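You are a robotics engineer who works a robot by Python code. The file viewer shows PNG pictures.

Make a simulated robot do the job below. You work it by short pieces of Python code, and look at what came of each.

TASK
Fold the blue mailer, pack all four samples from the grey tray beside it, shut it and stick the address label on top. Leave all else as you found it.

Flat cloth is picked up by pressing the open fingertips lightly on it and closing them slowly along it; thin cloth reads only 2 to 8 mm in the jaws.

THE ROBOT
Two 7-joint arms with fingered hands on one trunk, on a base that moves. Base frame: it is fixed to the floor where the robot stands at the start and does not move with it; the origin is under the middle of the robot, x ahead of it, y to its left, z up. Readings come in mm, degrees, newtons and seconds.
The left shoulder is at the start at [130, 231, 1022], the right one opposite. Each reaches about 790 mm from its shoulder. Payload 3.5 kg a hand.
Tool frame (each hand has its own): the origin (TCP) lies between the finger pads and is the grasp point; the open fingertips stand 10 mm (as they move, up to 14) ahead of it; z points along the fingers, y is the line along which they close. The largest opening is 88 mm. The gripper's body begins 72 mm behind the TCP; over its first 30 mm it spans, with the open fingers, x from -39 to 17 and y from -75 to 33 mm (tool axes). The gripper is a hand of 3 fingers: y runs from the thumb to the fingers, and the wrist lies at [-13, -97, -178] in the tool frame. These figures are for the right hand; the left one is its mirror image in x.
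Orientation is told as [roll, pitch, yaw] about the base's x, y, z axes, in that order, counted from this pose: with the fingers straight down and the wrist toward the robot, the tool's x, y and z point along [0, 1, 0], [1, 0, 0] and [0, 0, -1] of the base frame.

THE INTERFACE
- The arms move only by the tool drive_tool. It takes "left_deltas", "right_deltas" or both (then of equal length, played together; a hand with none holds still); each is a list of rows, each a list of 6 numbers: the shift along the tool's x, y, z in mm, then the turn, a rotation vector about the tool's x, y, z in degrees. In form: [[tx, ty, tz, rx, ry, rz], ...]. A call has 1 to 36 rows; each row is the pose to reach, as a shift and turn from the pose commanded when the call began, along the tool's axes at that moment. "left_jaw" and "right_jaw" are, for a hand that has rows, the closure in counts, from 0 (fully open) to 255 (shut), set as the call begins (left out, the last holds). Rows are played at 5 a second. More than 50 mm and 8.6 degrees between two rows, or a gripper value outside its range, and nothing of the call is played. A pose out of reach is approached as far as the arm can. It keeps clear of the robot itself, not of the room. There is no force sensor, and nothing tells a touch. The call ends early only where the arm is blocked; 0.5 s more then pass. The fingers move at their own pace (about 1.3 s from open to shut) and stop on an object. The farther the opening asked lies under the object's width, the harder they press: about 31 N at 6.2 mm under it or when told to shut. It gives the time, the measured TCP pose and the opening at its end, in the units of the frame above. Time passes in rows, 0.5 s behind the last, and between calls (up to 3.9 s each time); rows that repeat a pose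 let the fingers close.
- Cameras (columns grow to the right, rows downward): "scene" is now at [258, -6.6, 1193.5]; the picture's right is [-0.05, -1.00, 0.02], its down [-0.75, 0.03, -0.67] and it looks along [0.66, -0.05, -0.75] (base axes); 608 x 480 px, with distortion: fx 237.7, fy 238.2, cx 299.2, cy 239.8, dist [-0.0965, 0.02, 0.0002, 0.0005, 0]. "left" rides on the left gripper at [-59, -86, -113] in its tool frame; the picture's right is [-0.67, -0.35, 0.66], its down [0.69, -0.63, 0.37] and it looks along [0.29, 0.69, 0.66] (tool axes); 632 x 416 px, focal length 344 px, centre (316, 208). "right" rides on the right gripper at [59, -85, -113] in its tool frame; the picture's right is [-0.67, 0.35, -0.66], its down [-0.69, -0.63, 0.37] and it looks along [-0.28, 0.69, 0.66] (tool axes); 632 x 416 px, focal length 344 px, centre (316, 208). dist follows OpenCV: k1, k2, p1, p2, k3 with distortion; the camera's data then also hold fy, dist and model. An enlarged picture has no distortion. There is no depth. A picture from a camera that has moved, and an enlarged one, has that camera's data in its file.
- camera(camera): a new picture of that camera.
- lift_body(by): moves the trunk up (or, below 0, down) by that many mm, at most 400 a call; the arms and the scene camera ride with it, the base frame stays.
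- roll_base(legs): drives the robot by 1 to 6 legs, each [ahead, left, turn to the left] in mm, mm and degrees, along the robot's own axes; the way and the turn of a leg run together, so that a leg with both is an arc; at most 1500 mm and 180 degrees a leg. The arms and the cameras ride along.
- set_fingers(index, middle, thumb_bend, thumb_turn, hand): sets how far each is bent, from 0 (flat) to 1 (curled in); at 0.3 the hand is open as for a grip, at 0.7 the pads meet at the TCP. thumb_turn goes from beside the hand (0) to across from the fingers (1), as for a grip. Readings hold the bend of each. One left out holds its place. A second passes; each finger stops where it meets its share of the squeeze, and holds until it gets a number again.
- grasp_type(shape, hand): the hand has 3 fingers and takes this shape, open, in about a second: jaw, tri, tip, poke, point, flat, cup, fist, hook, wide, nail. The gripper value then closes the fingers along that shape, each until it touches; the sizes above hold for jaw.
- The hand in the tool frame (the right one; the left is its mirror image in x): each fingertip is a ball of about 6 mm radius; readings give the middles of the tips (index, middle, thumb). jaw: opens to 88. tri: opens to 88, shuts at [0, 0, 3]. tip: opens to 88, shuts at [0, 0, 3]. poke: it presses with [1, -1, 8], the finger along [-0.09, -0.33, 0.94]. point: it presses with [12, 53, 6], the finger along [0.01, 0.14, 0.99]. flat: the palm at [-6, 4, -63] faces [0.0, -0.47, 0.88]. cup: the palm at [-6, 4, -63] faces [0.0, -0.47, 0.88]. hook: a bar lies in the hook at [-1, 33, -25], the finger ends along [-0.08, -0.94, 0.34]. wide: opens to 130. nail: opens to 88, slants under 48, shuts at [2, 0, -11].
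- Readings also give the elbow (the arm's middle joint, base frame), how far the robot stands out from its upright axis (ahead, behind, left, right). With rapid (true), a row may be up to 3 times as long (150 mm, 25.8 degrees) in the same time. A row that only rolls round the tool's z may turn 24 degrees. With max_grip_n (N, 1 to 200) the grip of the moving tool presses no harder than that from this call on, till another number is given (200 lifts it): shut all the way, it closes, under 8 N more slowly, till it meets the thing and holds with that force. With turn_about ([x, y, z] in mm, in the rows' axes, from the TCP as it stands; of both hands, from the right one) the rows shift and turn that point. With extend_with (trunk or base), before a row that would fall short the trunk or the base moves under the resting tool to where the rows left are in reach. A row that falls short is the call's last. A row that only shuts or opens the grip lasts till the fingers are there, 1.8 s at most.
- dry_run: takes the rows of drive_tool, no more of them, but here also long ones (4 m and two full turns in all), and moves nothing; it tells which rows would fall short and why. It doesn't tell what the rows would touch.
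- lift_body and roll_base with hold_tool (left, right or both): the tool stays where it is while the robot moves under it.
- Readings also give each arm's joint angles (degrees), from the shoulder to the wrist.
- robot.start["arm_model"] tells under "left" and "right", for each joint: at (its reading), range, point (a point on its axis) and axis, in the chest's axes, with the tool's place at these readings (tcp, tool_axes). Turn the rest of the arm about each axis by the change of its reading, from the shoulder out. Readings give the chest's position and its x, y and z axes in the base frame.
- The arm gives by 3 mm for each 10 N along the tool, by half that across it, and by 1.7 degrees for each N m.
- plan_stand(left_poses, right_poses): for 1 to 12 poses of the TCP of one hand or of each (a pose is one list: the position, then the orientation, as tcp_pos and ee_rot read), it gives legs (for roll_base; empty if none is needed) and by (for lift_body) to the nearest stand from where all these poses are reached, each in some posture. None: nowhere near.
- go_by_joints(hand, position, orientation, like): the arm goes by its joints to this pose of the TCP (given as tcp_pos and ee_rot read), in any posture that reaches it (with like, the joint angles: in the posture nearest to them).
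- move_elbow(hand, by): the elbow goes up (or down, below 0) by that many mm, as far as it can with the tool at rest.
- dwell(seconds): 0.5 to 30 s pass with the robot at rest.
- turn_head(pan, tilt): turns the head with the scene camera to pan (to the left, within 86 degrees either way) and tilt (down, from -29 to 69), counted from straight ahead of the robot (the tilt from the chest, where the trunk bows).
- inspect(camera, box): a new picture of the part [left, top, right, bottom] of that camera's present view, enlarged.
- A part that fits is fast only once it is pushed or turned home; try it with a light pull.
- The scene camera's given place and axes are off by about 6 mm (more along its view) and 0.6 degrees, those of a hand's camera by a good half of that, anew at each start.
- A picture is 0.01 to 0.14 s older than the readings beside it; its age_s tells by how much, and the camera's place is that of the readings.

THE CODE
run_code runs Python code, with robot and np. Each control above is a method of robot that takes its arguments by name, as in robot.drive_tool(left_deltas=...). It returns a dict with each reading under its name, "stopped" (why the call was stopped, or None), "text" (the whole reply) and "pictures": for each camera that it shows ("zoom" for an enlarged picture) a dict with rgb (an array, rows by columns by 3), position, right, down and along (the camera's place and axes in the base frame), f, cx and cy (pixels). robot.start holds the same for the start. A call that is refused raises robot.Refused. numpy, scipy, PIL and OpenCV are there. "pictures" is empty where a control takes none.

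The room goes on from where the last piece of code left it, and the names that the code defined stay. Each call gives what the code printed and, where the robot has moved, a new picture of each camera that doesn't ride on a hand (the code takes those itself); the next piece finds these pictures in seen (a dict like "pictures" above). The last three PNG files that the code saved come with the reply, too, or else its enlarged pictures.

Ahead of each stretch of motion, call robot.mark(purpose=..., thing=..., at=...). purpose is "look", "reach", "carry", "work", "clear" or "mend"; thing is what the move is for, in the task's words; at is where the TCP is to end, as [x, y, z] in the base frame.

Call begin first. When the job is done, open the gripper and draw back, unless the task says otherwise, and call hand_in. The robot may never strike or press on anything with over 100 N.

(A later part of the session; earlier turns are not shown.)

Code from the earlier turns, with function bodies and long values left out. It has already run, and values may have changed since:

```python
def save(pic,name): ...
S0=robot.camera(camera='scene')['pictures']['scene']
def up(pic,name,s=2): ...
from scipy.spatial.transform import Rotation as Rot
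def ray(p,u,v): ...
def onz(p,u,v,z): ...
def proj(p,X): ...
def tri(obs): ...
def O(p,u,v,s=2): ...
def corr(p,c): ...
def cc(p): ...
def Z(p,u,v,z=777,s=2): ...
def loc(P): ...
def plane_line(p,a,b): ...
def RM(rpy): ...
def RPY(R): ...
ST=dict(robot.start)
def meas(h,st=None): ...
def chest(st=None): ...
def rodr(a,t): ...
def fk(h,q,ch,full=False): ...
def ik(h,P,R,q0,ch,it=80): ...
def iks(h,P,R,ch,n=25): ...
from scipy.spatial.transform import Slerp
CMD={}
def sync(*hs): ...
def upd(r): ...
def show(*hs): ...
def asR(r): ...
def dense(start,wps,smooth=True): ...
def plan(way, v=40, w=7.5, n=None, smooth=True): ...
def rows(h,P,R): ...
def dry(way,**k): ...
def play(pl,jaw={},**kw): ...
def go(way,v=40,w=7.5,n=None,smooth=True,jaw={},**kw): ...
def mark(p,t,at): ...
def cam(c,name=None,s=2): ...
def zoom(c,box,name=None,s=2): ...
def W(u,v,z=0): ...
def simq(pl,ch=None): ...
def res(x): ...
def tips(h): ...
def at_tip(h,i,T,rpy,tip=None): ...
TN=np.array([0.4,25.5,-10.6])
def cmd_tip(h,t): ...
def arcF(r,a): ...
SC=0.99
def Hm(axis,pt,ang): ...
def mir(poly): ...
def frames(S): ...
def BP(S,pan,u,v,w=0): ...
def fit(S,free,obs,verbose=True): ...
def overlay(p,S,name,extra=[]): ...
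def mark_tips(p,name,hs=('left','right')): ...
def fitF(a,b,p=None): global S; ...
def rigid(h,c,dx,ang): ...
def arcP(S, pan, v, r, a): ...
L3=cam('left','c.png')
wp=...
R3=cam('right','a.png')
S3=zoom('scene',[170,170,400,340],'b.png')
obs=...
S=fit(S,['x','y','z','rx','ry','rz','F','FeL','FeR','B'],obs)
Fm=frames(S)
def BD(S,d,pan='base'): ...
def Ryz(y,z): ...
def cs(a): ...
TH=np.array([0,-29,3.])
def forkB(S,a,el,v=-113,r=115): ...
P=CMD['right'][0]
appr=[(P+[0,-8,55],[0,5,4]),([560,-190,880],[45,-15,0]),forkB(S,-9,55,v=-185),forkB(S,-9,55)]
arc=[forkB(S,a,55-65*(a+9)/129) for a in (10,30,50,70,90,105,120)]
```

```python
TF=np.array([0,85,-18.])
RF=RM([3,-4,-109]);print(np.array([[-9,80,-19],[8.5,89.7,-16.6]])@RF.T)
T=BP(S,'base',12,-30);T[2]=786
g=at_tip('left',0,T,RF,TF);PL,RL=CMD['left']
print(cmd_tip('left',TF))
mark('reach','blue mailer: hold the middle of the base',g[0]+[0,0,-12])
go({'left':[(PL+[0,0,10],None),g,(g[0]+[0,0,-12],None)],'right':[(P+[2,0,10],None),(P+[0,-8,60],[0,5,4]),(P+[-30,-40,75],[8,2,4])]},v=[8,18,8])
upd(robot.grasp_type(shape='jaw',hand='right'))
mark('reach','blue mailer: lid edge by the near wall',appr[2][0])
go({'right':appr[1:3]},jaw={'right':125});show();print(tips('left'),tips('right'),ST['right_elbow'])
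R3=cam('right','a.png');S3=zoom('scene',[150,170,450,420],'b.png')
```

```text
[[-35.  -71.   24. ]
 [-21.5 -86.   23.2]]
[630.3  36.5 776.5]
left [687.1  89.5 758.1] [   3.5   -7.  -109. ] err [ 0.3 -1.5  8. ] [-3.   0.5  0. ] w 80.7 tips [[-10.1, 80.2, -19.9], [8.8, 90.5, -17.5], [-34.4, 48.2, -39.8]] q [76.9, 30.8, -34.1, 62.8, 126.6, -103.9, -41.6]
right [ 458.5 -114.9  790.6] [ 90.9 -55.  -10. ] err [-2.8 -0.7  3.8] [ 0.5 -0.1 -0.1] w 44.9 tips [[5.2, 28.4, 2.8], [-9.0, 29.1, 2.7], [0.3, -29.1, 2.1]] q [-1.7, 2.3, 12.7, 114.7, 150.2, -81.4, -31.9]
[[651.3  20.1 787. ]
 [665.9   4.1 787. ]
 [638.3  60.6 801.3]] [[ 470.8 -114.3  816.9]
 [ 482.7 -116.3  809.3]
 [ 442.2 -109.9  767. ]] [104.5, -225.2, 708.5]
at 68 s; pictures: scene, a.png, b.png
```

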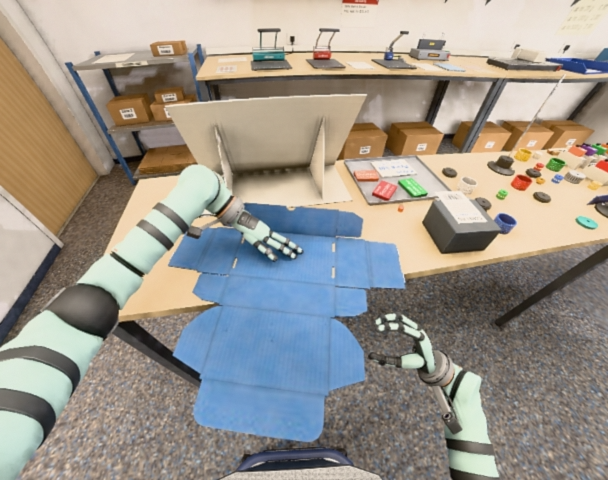

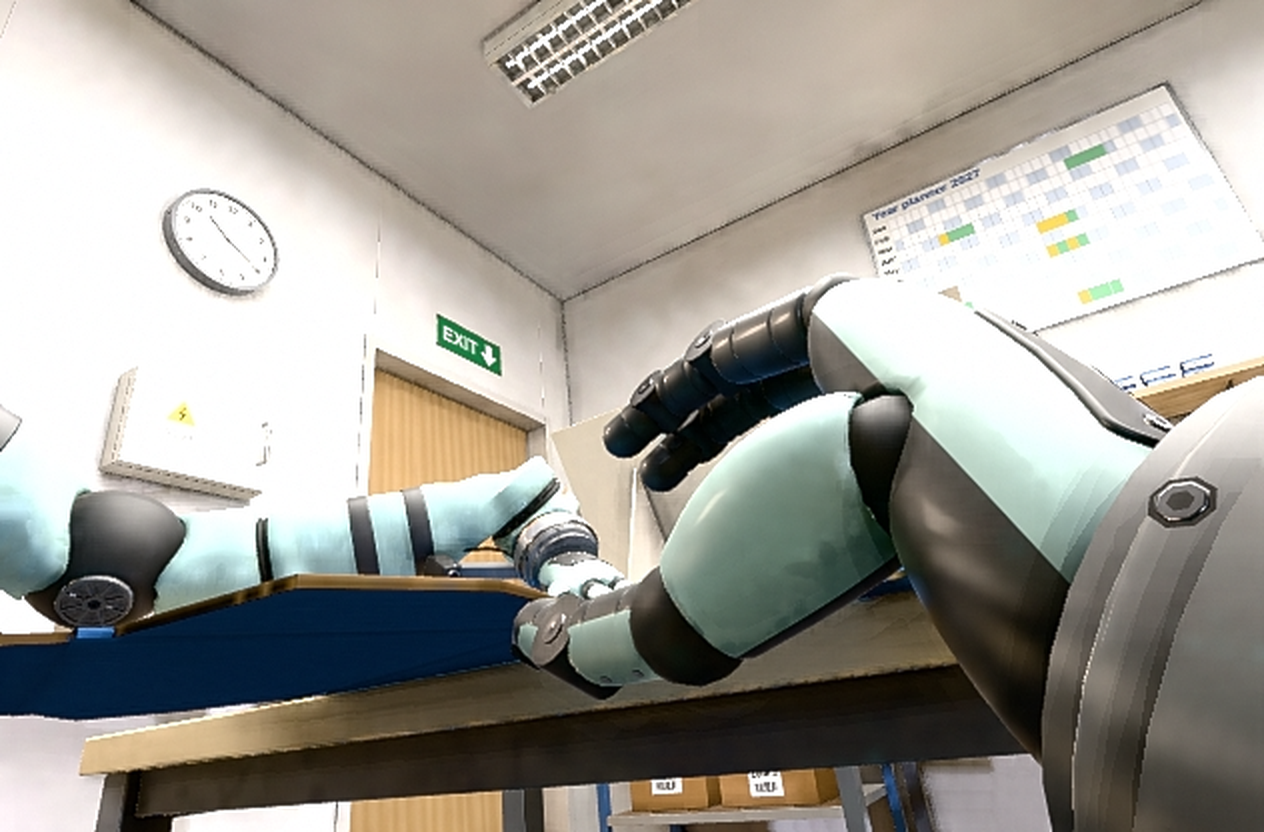

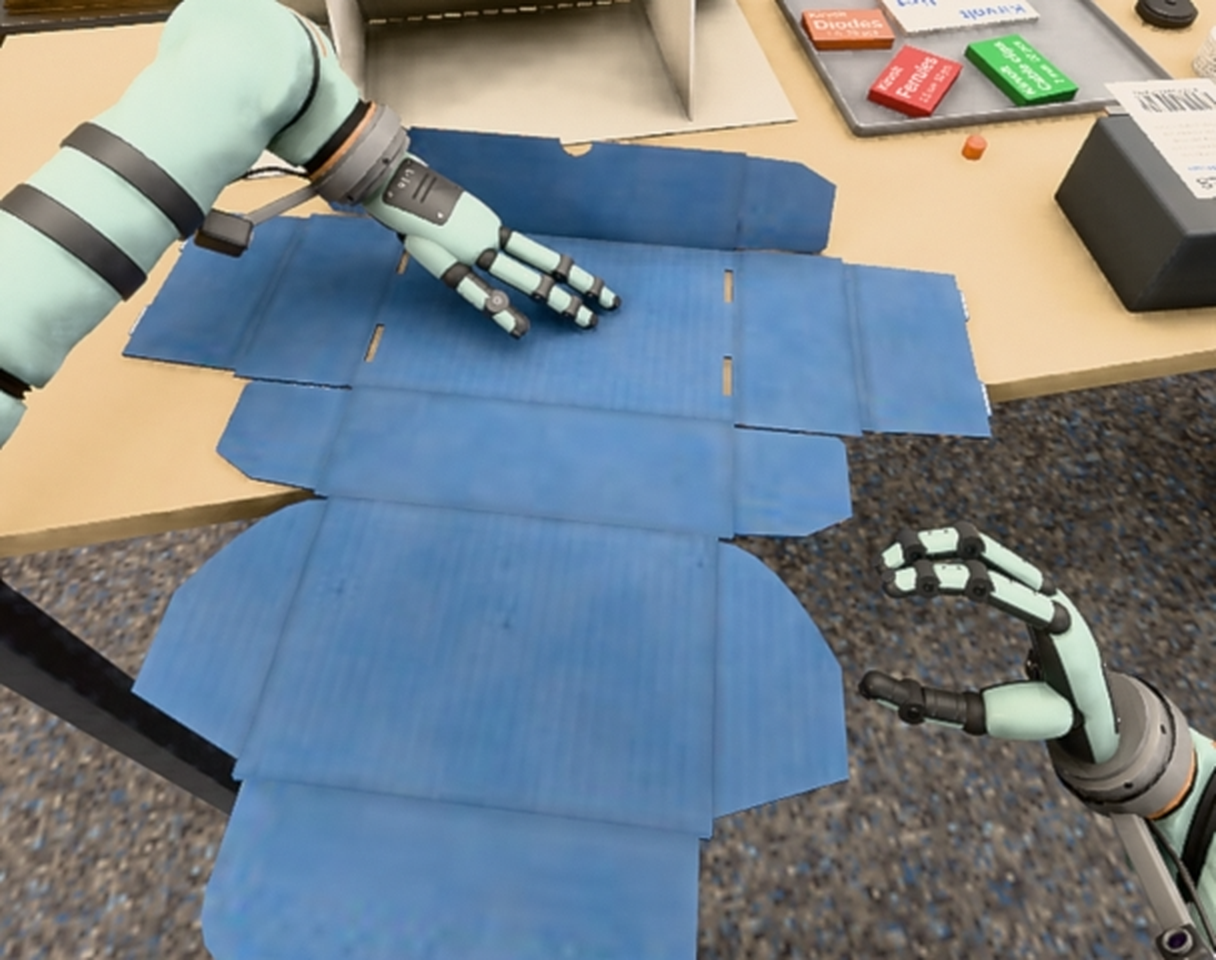

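```python
obs=[(('F',134.8,11),S3,559,139),(('F',134.8,-11),S3,592,142),(('F',134.8,-111),S3,746,154),
(('oR',-68,-183),S3,862,434),(('oR',68,-183),S3,841,258),(('oL',-68,183),S3,234,375),(('BeR',-117,-173.3),S3,851,516),(('BeL',-117,173.3),S3,217,449),(('B',-136.3,-111),S3,733,538),(('B',-136.3,111),S3,314,493),(('lid',-266.3,-103.2),S3,710,838),(('lid',-266.3,103.2),S3,233,777),(('iL',-61.3,255.4),S3,123,352)]
S=fit(S,['x','y','z','rz','F'],obs)
def fb(a): return forkB(S,a,55-65*(a+9)/129)
wp=[fb(a) for a in (-10,-2,6,15,28,42,56)]
mark('work','blue mailer: raise the near wall',wp[-1][0])
go({'right':wp},v=[20,10,10,12,16,16,16]);show();print(tips('right'))
R3=cam('right','a.png');S3=zoom('scene',[150,170,450,420],'b.png');L3=cam('left','c.png')
```

```text
{'x': 660.7, 'y': 38.2, 'z': 781.8, 'rz': -8.8, 'ry': 0.0, 'rx': 0.0, 'F': 65.3, 'B': 0.0, 'FeL': -5.0, 'FeR': -5.0} res [0. 1. 1. 3. 2. 1. 1. 1. 0. 1. 4. 3. 2.]
left [687.   89.2 758.3] [   3.5   -7.  -109.2] err [ 0.2 -1.8  8.2] [-3.   0.5 -0.2] w 80.7 tips [[-9.9, 79.8, -21.4], [9.4, 88.4, -16.8], [-34.4, 48.2, -39.8]] q [76.8, 30.8, -34.1, 63.0, 126.7, -103.8, -41.5]
right [539.2 -59.1 889.4] [ 90.7 -22.   -9.2] err [-1.9  0.4  1.3] [ 0.7  0.1 -0.2] w 44.2 tips [[5.2, 28.4, 2.8], [-9.0, 29.1, 2.7], [0.9, -28.1, 1.6]] q [12.6, 28.3, -6.6, 133.2, 84.1, -24.5, 36.6]
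[[563.7 -60.3 904.9]
 [569.6 -61.2 892. ]
 [513.4 -53.3 879.7]]
at 71 s; pictures: scene, a.png, b.png, c.png
```

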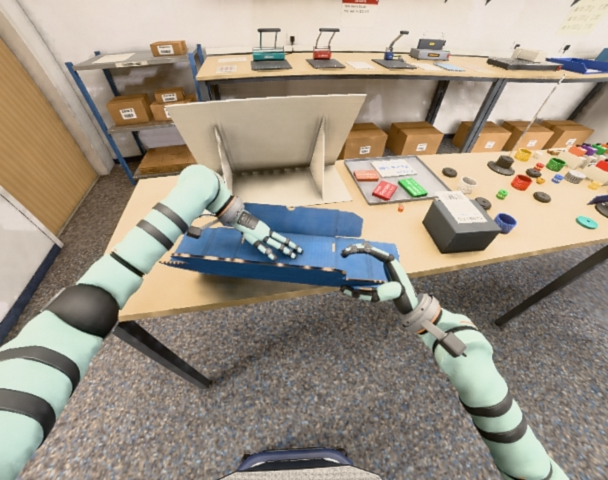

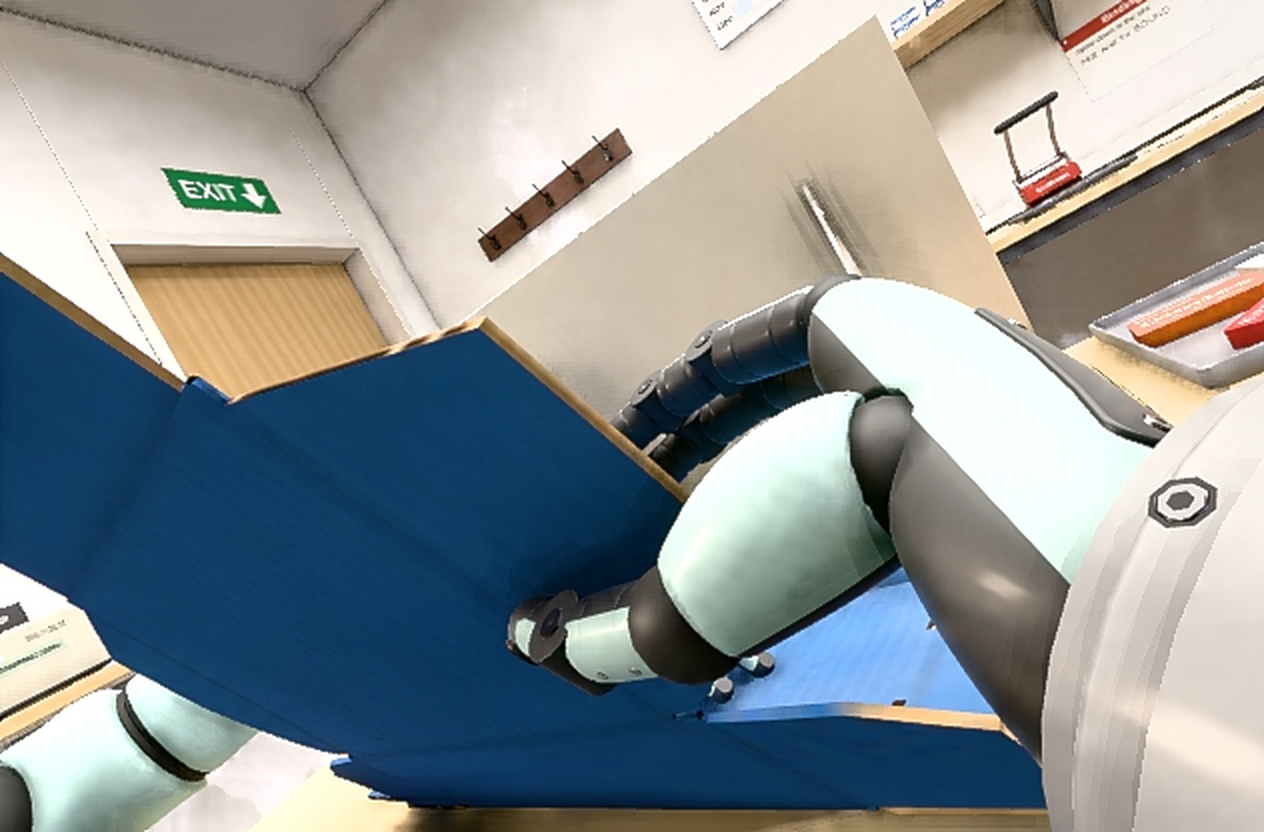

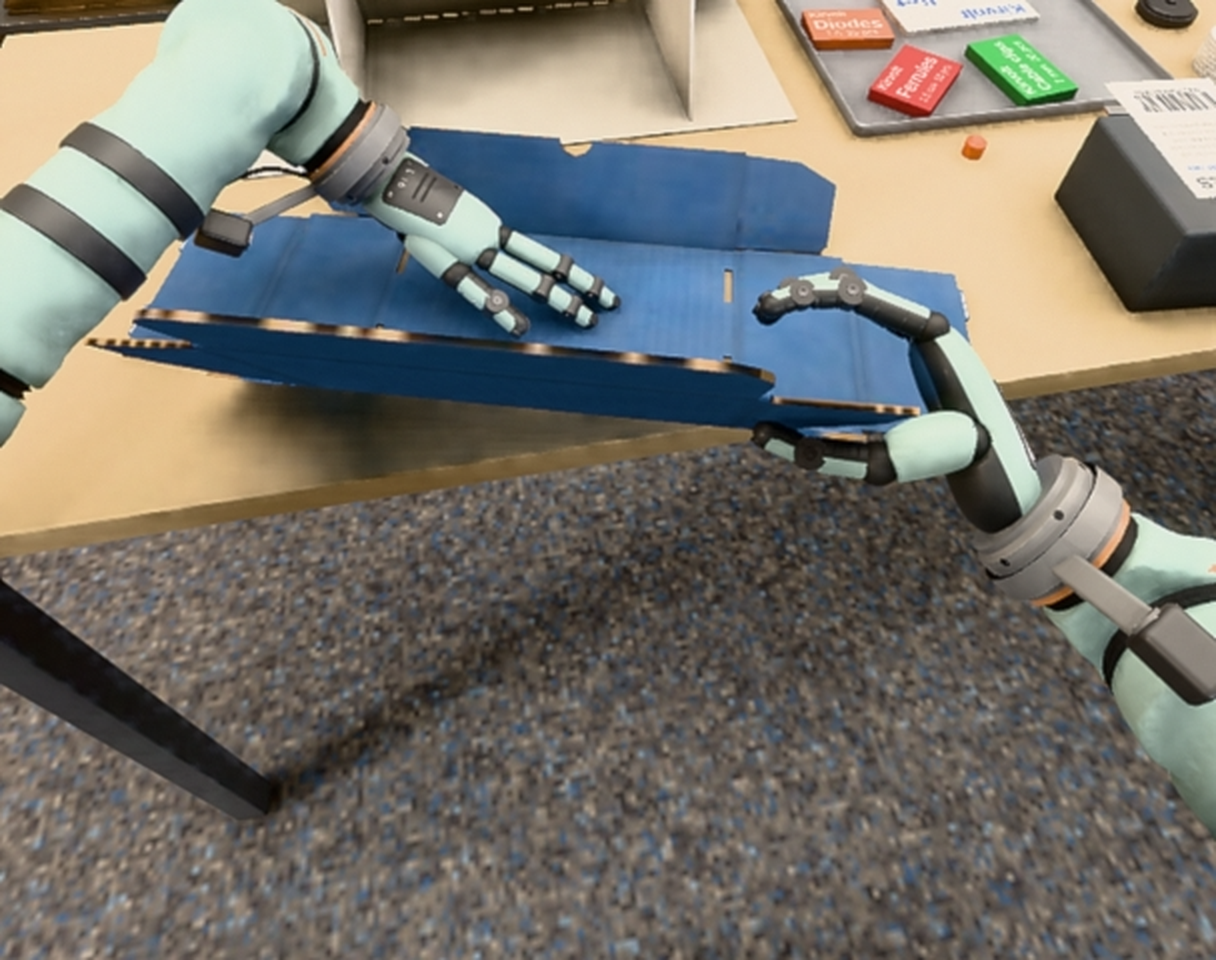

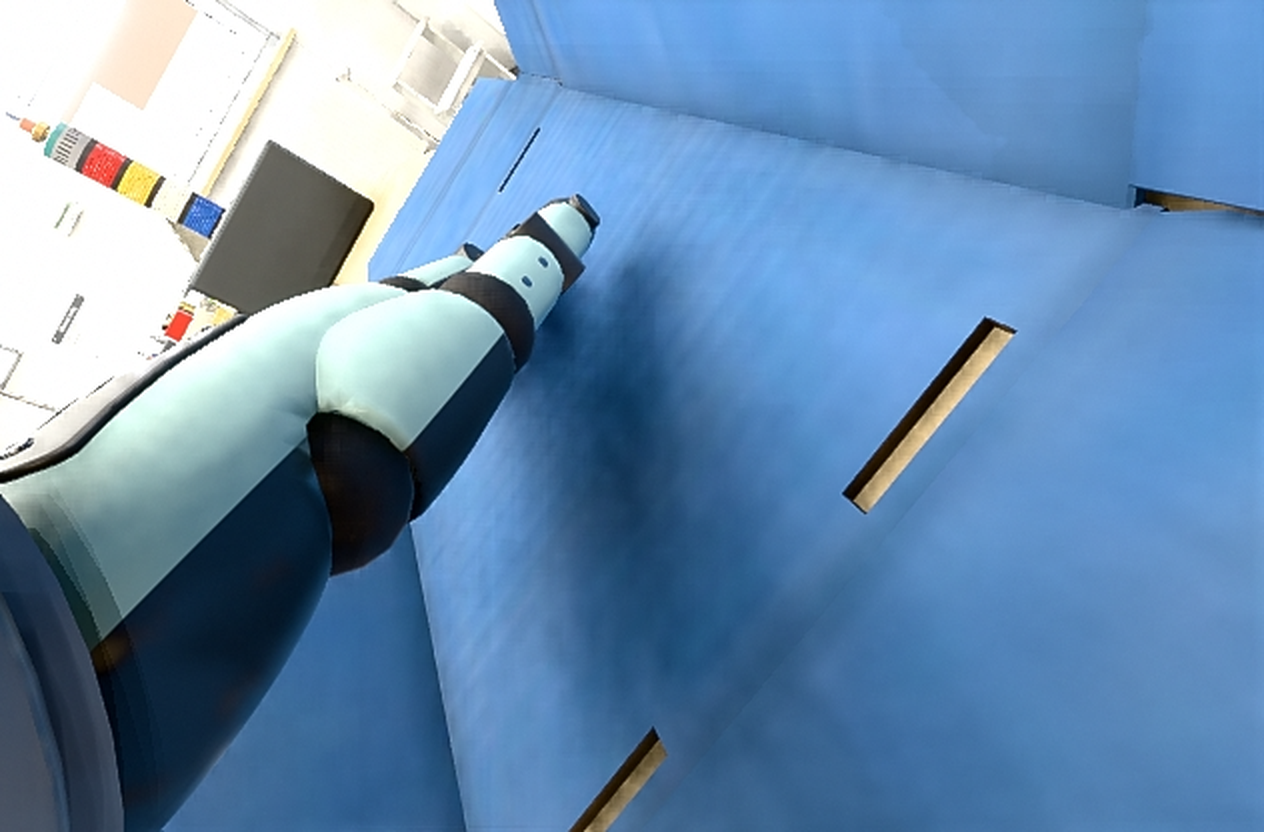

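```python
wp=[fb(a) for a in (70,85,100,110,119)]
mark('work','blue mailer: fold the near wall past upright',wp[-1][0])
go({'right':wp},v=[18,18,16,14,10]);show();print(tips('right'))
R3=cam('right','a.png');S3=zoom('scene',[150,100,450,350],'b.png');L3=cam('left','c.png')
```

```text
left [687.   89.4 758. ] [   3.5   -7.  -109.1] err [ 0.2 -1.6  7.9] [-3.   0.5 -0.1] w 80.7 tips [[-9.9, 81.2, -20.5], [9.4, 88.4, -16.8], [-34.4, 48.2, -39.8]] q [76.8, 30.8, -34.1, 63.1, 126.6, -103.8, -41.5]
right [658.5 -78.7 878.6] [90.4  9.8 -8.7] err [-2.9 -0.6  1. ] [0.4 0.2 0. ] w 47.2 tips [[5.2, 28.4, 2.8], [-9.0, 29.1, 2.7], [1.6, -29.9, 3.1]] q [32.3, 30.4, -2.3, 116.2, 76.3, -49.0, 88.1]
[[687.5 -80.3 878.9]
 [685.8 -80.1 864.8]
 [630.1 -71.2 885.3]]
at 74 s; pictures: scene, a.png, b.png, c.png
```

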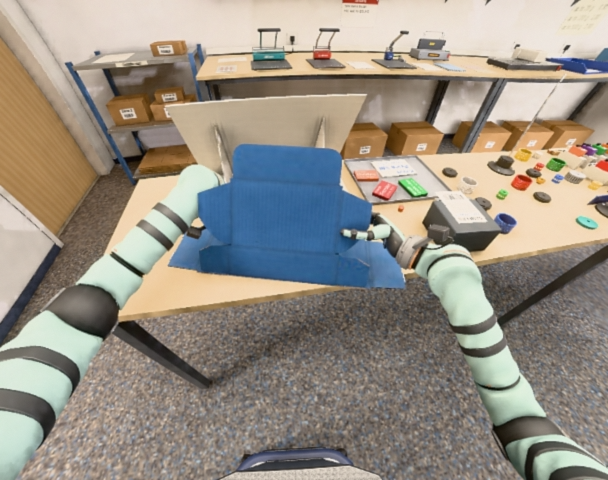

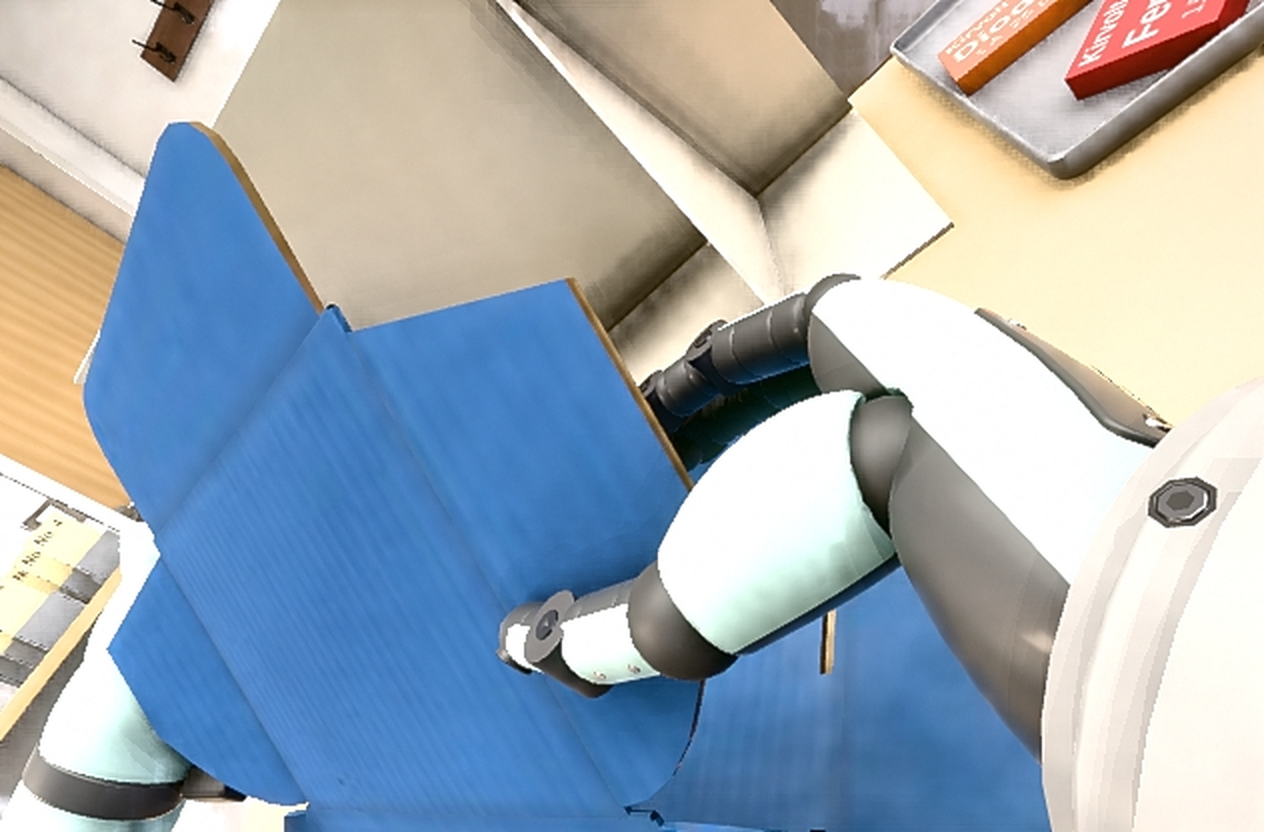

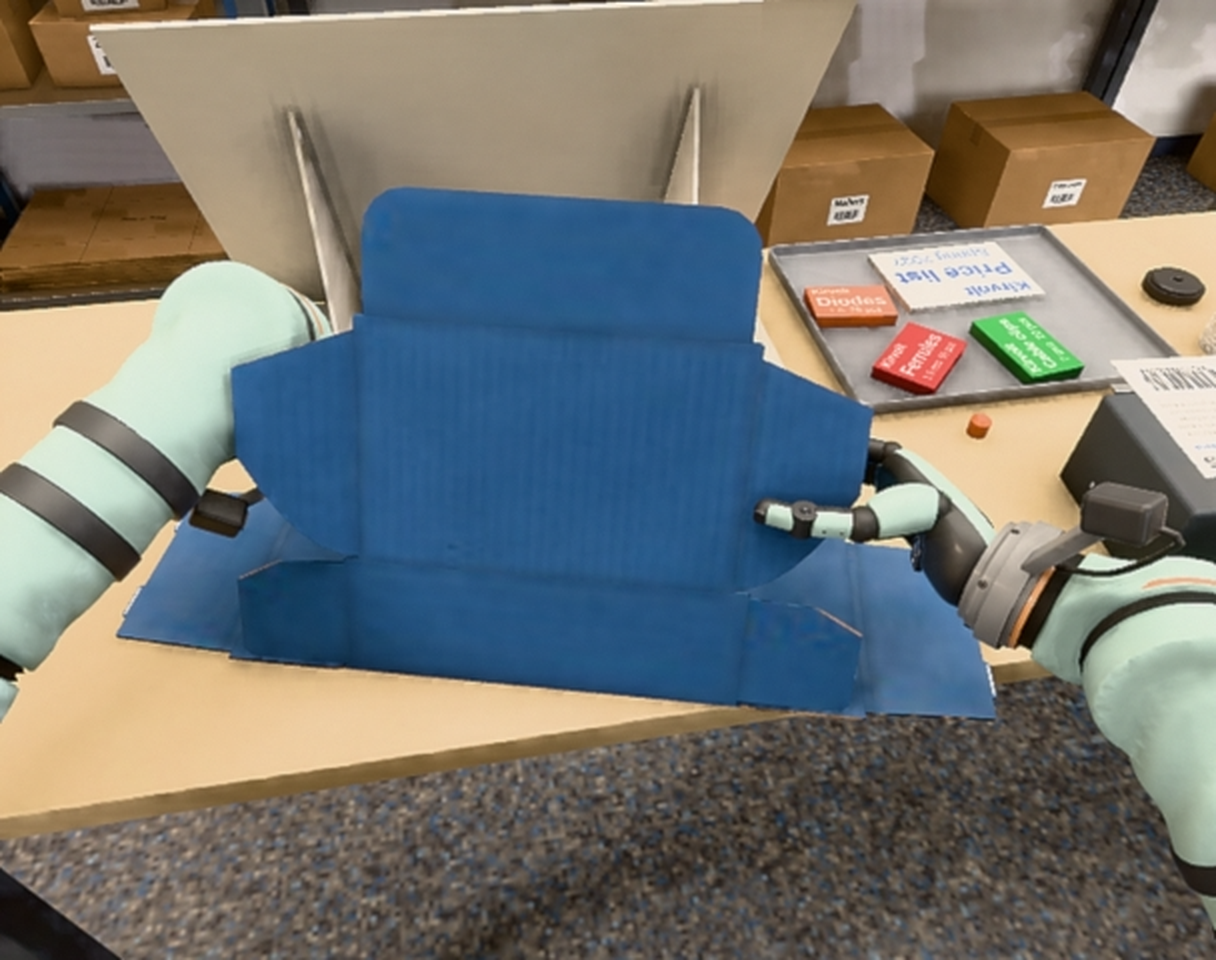

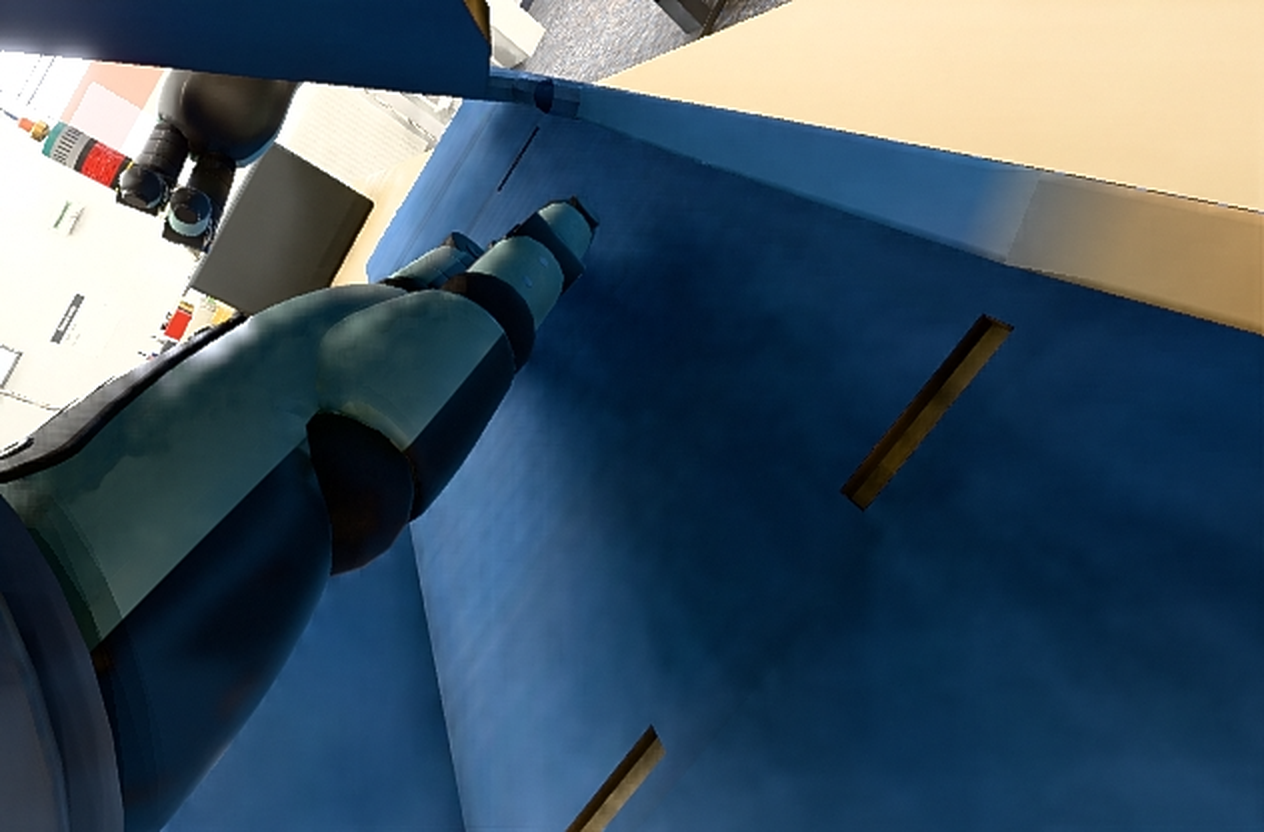

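```python
S.update(B=115,lid=10)
obs=[(('lid',-266.3,103.2,-2.7),S3,354,314),(('lid',-266.3,-103.2,-2.7),S3,763,344),(('dR',-238.3,-161.6,-2.7),S3,872,406),(('dL',-238.3,161.6,-2.7),S3,232,368),(('B',-136.3,-111,-2.7),S3,750,594),(('B',-136.3,111,-2.7),S3,346,558),(('BeR',-117,-173.3,-2.7),S3,862,636),(('BeL',-117,173.3,-2.7),S3,238,578),(('lid',-266.3,-103.2,-2.7),R3,331,305),(('dR',-238.3,-161.6,-2.7),R3,566,279),(('B',-136.3,-111,-2.7),R3,657,812),(('dL',-238.3,161.6,-2.7),R3,107,650)]
S=fit(S,['B','lid','dR','BeR','BeL'],obs);overlay(S3,S,'a.png')
```

```text
{'x': 660.7, 'y': 38.2, 'z': 781.8, 'rz': -8.8, 'ry': 0.0, 'rx': 0.0, 'F': 65.3, 'B': 119.3, 'FeL': -5.0, 'FeR': -5.0, 'lid': 1.6, 'dR': 7.3, 'BeR': -1.8, 'BeL': -1.6} res [ 4.  4.  1. 17.  4.  5.  1.  1.  5.  2. 12. 62.]
at 74 s; pictures: a.png
```

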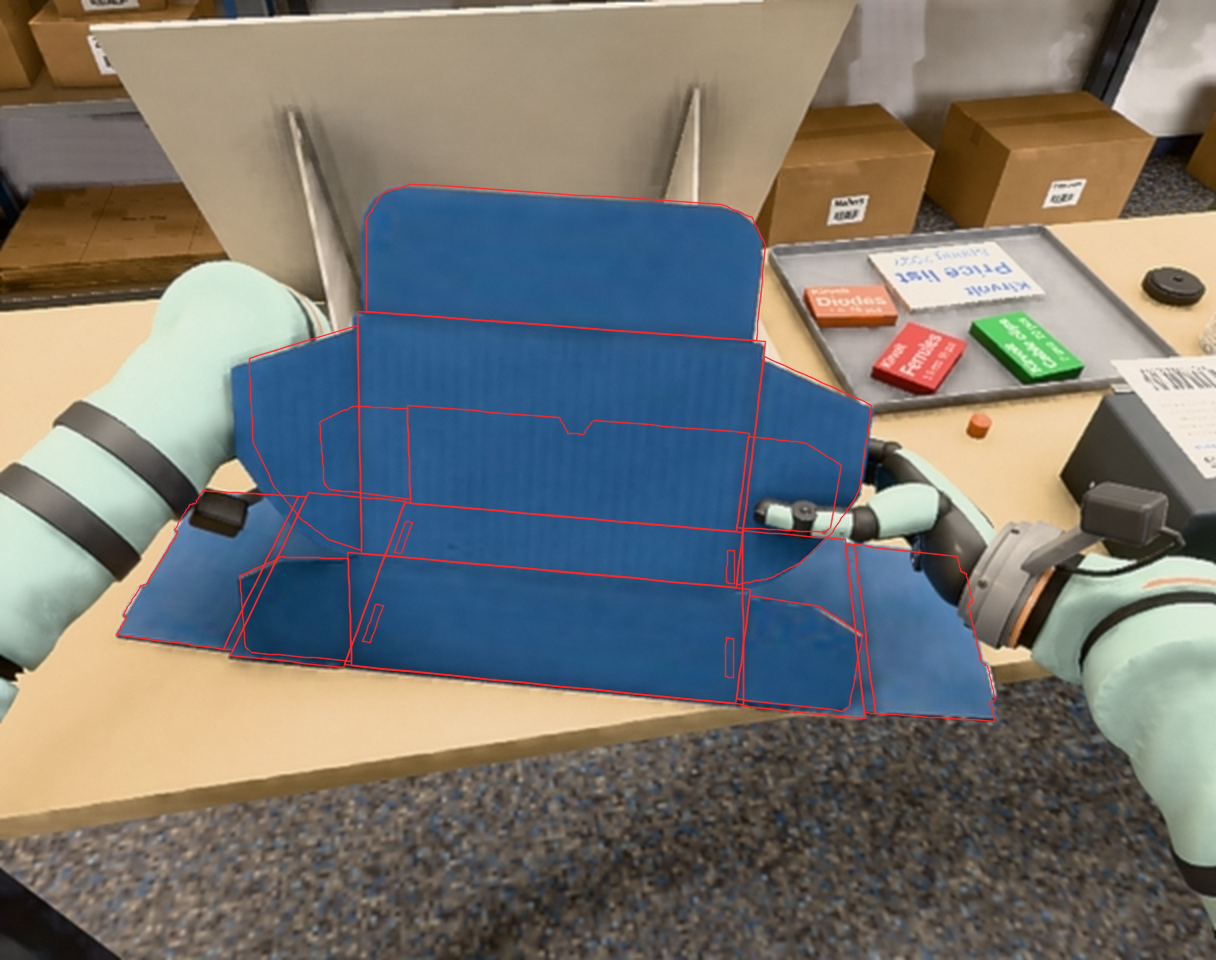

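```python
S.update(lid=0,dR=0,BeR=0,BeL=0,B=44)
TC=np.array([0,0,3.])
def earpose(S,wall,side,wa,phi,s=42,d=50,off=15,tilt=35,yawd=0):
    T=dict(S);T[wall]=wa;T[wall+'e'+side]=phi;sg=1 if wall=='F' else -1;sv=1 if side=='L' else -1
    p=BP(T,wall+'e'+side,sg*(66.5+s),sv*(111+d),-off);c,sn=cs(tilt);cy,sy=cs(yawd)
    return at_tip('right',0,p,Ryz(BD(S,[cy,-sv*sy,0]),BD(S,[-c*sy,-sv*c*cy,-sn])),TC)
back=[fb(a) for a in (100,80,60,45,37)]+[forkB(S,36,25,v=-190)]
mark('clear','blue mailer: let the near wall come back',back[-1][0])
go({'right':back},v=[22,28,28,22,15,25])
st=earpose(S,'B','R',44,0,d=82,off=24)
mark('reach','blue mailer: near right ear',st[0])
go({'right':[(CMD['right'][0]*.5+st[0]*.5+BD(S,[0,-14,0]),Slerp([0,1],Rot.from_matrix([CMD['right'][1],st[1]]))(.5).as_matrix()),st]},v=20,w=6,jaw={'right':250});show();print(tips('right'))
R3=cam('right','a.png');S3=zoom('scene',[150,150,450,400],'b.png')
```

```text
left [687.8  89.7 757.7] [   3.5   -7.1 -109.2] err [ 1.  -1.3  7.6] [-3.1  0.5 -0.2] w 80.7 tips [[-10.1, 79.6, -21.2], [8.8, 89.1, -15.6], [-34.4, 48.2, -39.8]] q [76.9, 31.0, -34.0, 63.3, 126.8, -103.9, -41.3]
right [ 518.  -134.1  795.9] [55.7  0.3 -8.9] err [-2.2  1.8  0.6] [ 0.7  0.2 -0.1] w 4.0 tips [[4.5, 6.2, 2.5], [-9.2, 6.8, 3.4], [0.2, -8.3, 2.1]] q [6.9, 53.9, -1.1, 141.9, 62.3, -53.3, 89.2]
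[[ 524.8 -130.5  798.2]
 [ 524.3 -137.5  786.3]
 [ 510.1 -131.   794.9]]
at 79 s; pictures: scene, a.png, b.png
```

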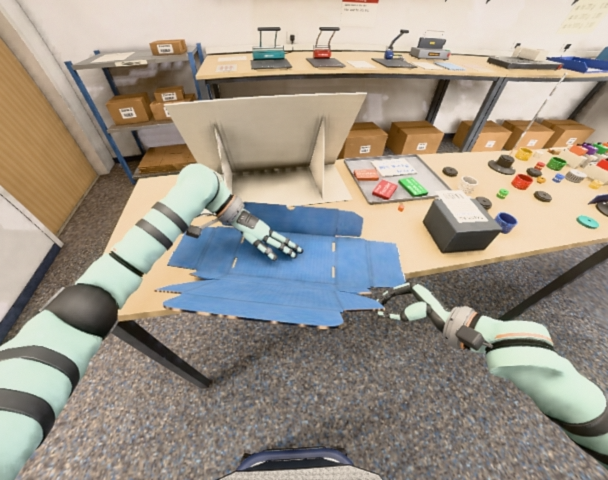

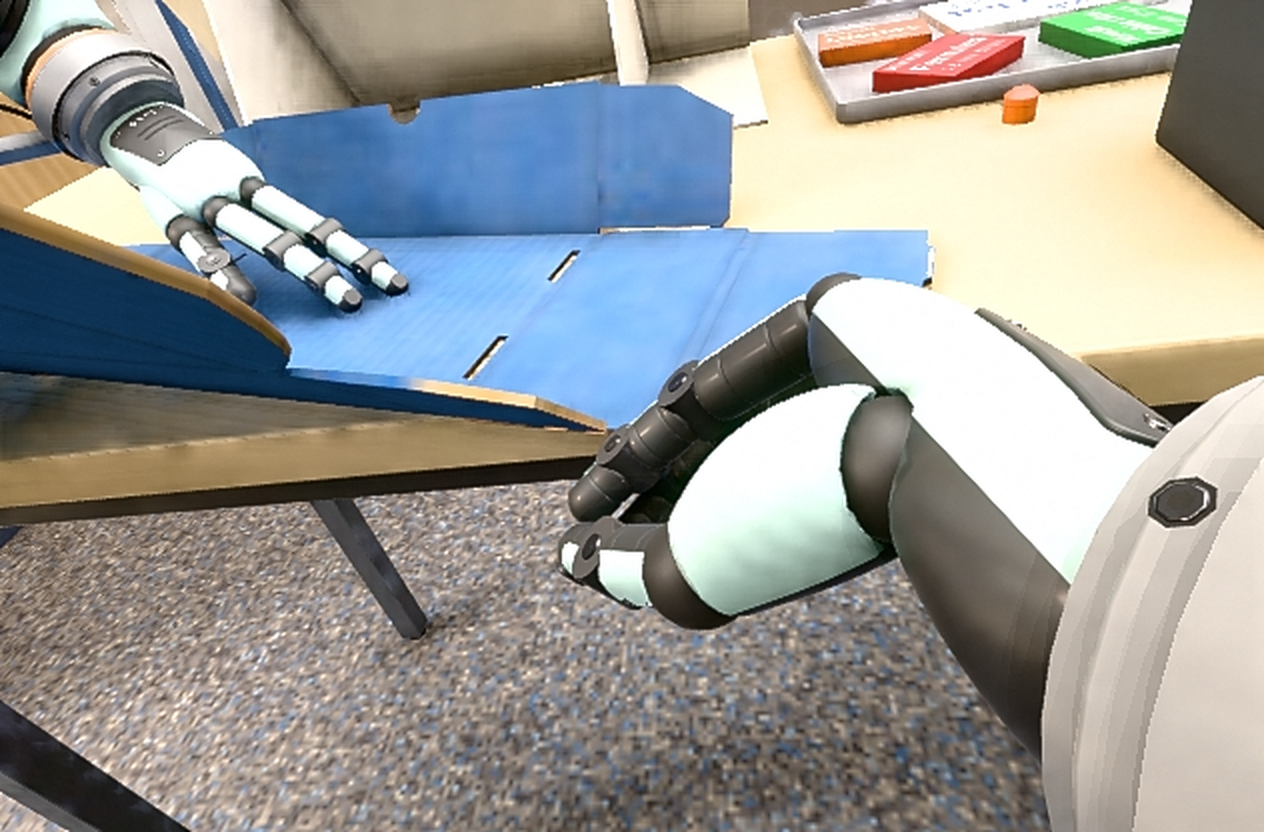

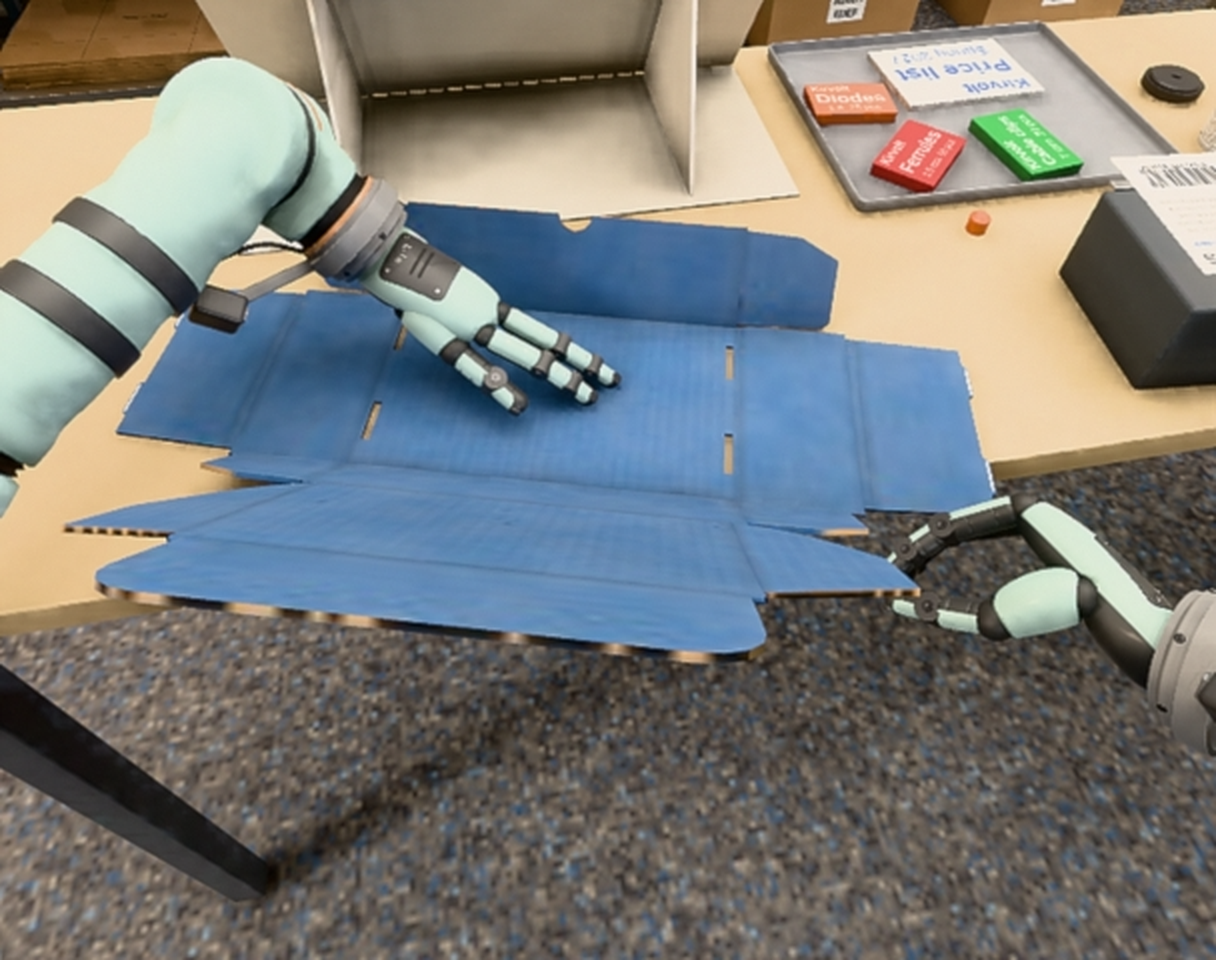

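```python
obs=[(('lid',-266.3,103.2),S3,166,536),(('lid',-266.3,-103.2),S3,768,594),(('dR',-238.3,-161.6),S3,921,591),(('dL',-238.3,161.6),S3,64,526),(('BeR',-117,-173.3),S3,869,532),(('BeL',-117,173.3),S3,202,465),(('BeR',-117,-173.3),R3,606,421),(('F',134.8,-111),R3,601,82),(('F',134.8,-111),S3,749,229),(('FeR',117,-173.3),R3,733,117),(('FeR',117,-173.3),S3,838,260),(('oR',68,-183),R3,748,229),(('oR',68,-183),S3,843,335),(('iL',-61.3,255.4),S3,117,431),(('F',134.8,11),S3,559,213)]
S=fit(S,['x','y','rz','F','B','lid','dR','dL','FeR'],obs)
B0=S['B']
wp=[earpose(S,'B','R',B0,0,d=52,off=22)]+[earpose(S,'B','R',B0+db,ph,s=38,d=50,off=of) for ph,db,of in ((10,8,17),(30,12,15),(50,10,13),(70,6,11),(90,0,10),(110,-5,10),(122,-8,10))]
mark('work','blue mailer: fold the near right ear',wp[-1][0])
go({'right':wp},v=[15,11,11,11,11,11,11,9]);show();print(tips('right'))
R3=cam('right','a.png');S3=zoom('scene',[250,190,420,330],'b.png');L3=cam('left','c.png')
```

```text
{'x': 662.2, 'y': 37.5, 'z': 781.8, 'rz': -8.7, 'ry': 0.0, 'rx': 0.0, 'F': 60.8, 'B': 43.9, 'FeL': -5.0, 'FeR': -6.4, 'lid': 7.3, 'dR': 1.3, 'BeR': 0.0, 'BeL': 0.0, 'dL': -7.2} res [ 7.  3.  0.  1.  3.  3. 73.  4.  3.  1.  2.  5.  2.  2.  3.]
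left [687.6  89.3 758.2] [   3.5   -7.1 -109.2] err [ 0.8 -1.7  8.1] [-3.1  0.5 -0.2] w 80.7 tips [[-10.1, 79.8, -19.4], [8.8, 89.1, -15.6], [-34.4, 48.2, -39.8]] q [76.9, 31.0, -34.0, 63.5, 126.9, -103.9, -41.2]
right [577.6 -44.  845.5] [55.7  0.2 -8.8] err [-2.5  1.5  1.7] [ 0.7  0.1 -0.1] w 1.1 tips [[5.8, 7.0, 3.7], [-9.2, 6.8, 3.4], [-0.5, -7.8, 2.8]] q [37.5, 45.3, -17.9, 137.1, 57.7, -75.6, 111.6]
[[585.5 -38.8 848.2]
 [583.9 -47.4 836. ]
 [570.2 -40.8 843.5]]
at 83 s; pictures: scene, a.png, b.png, c.png
```

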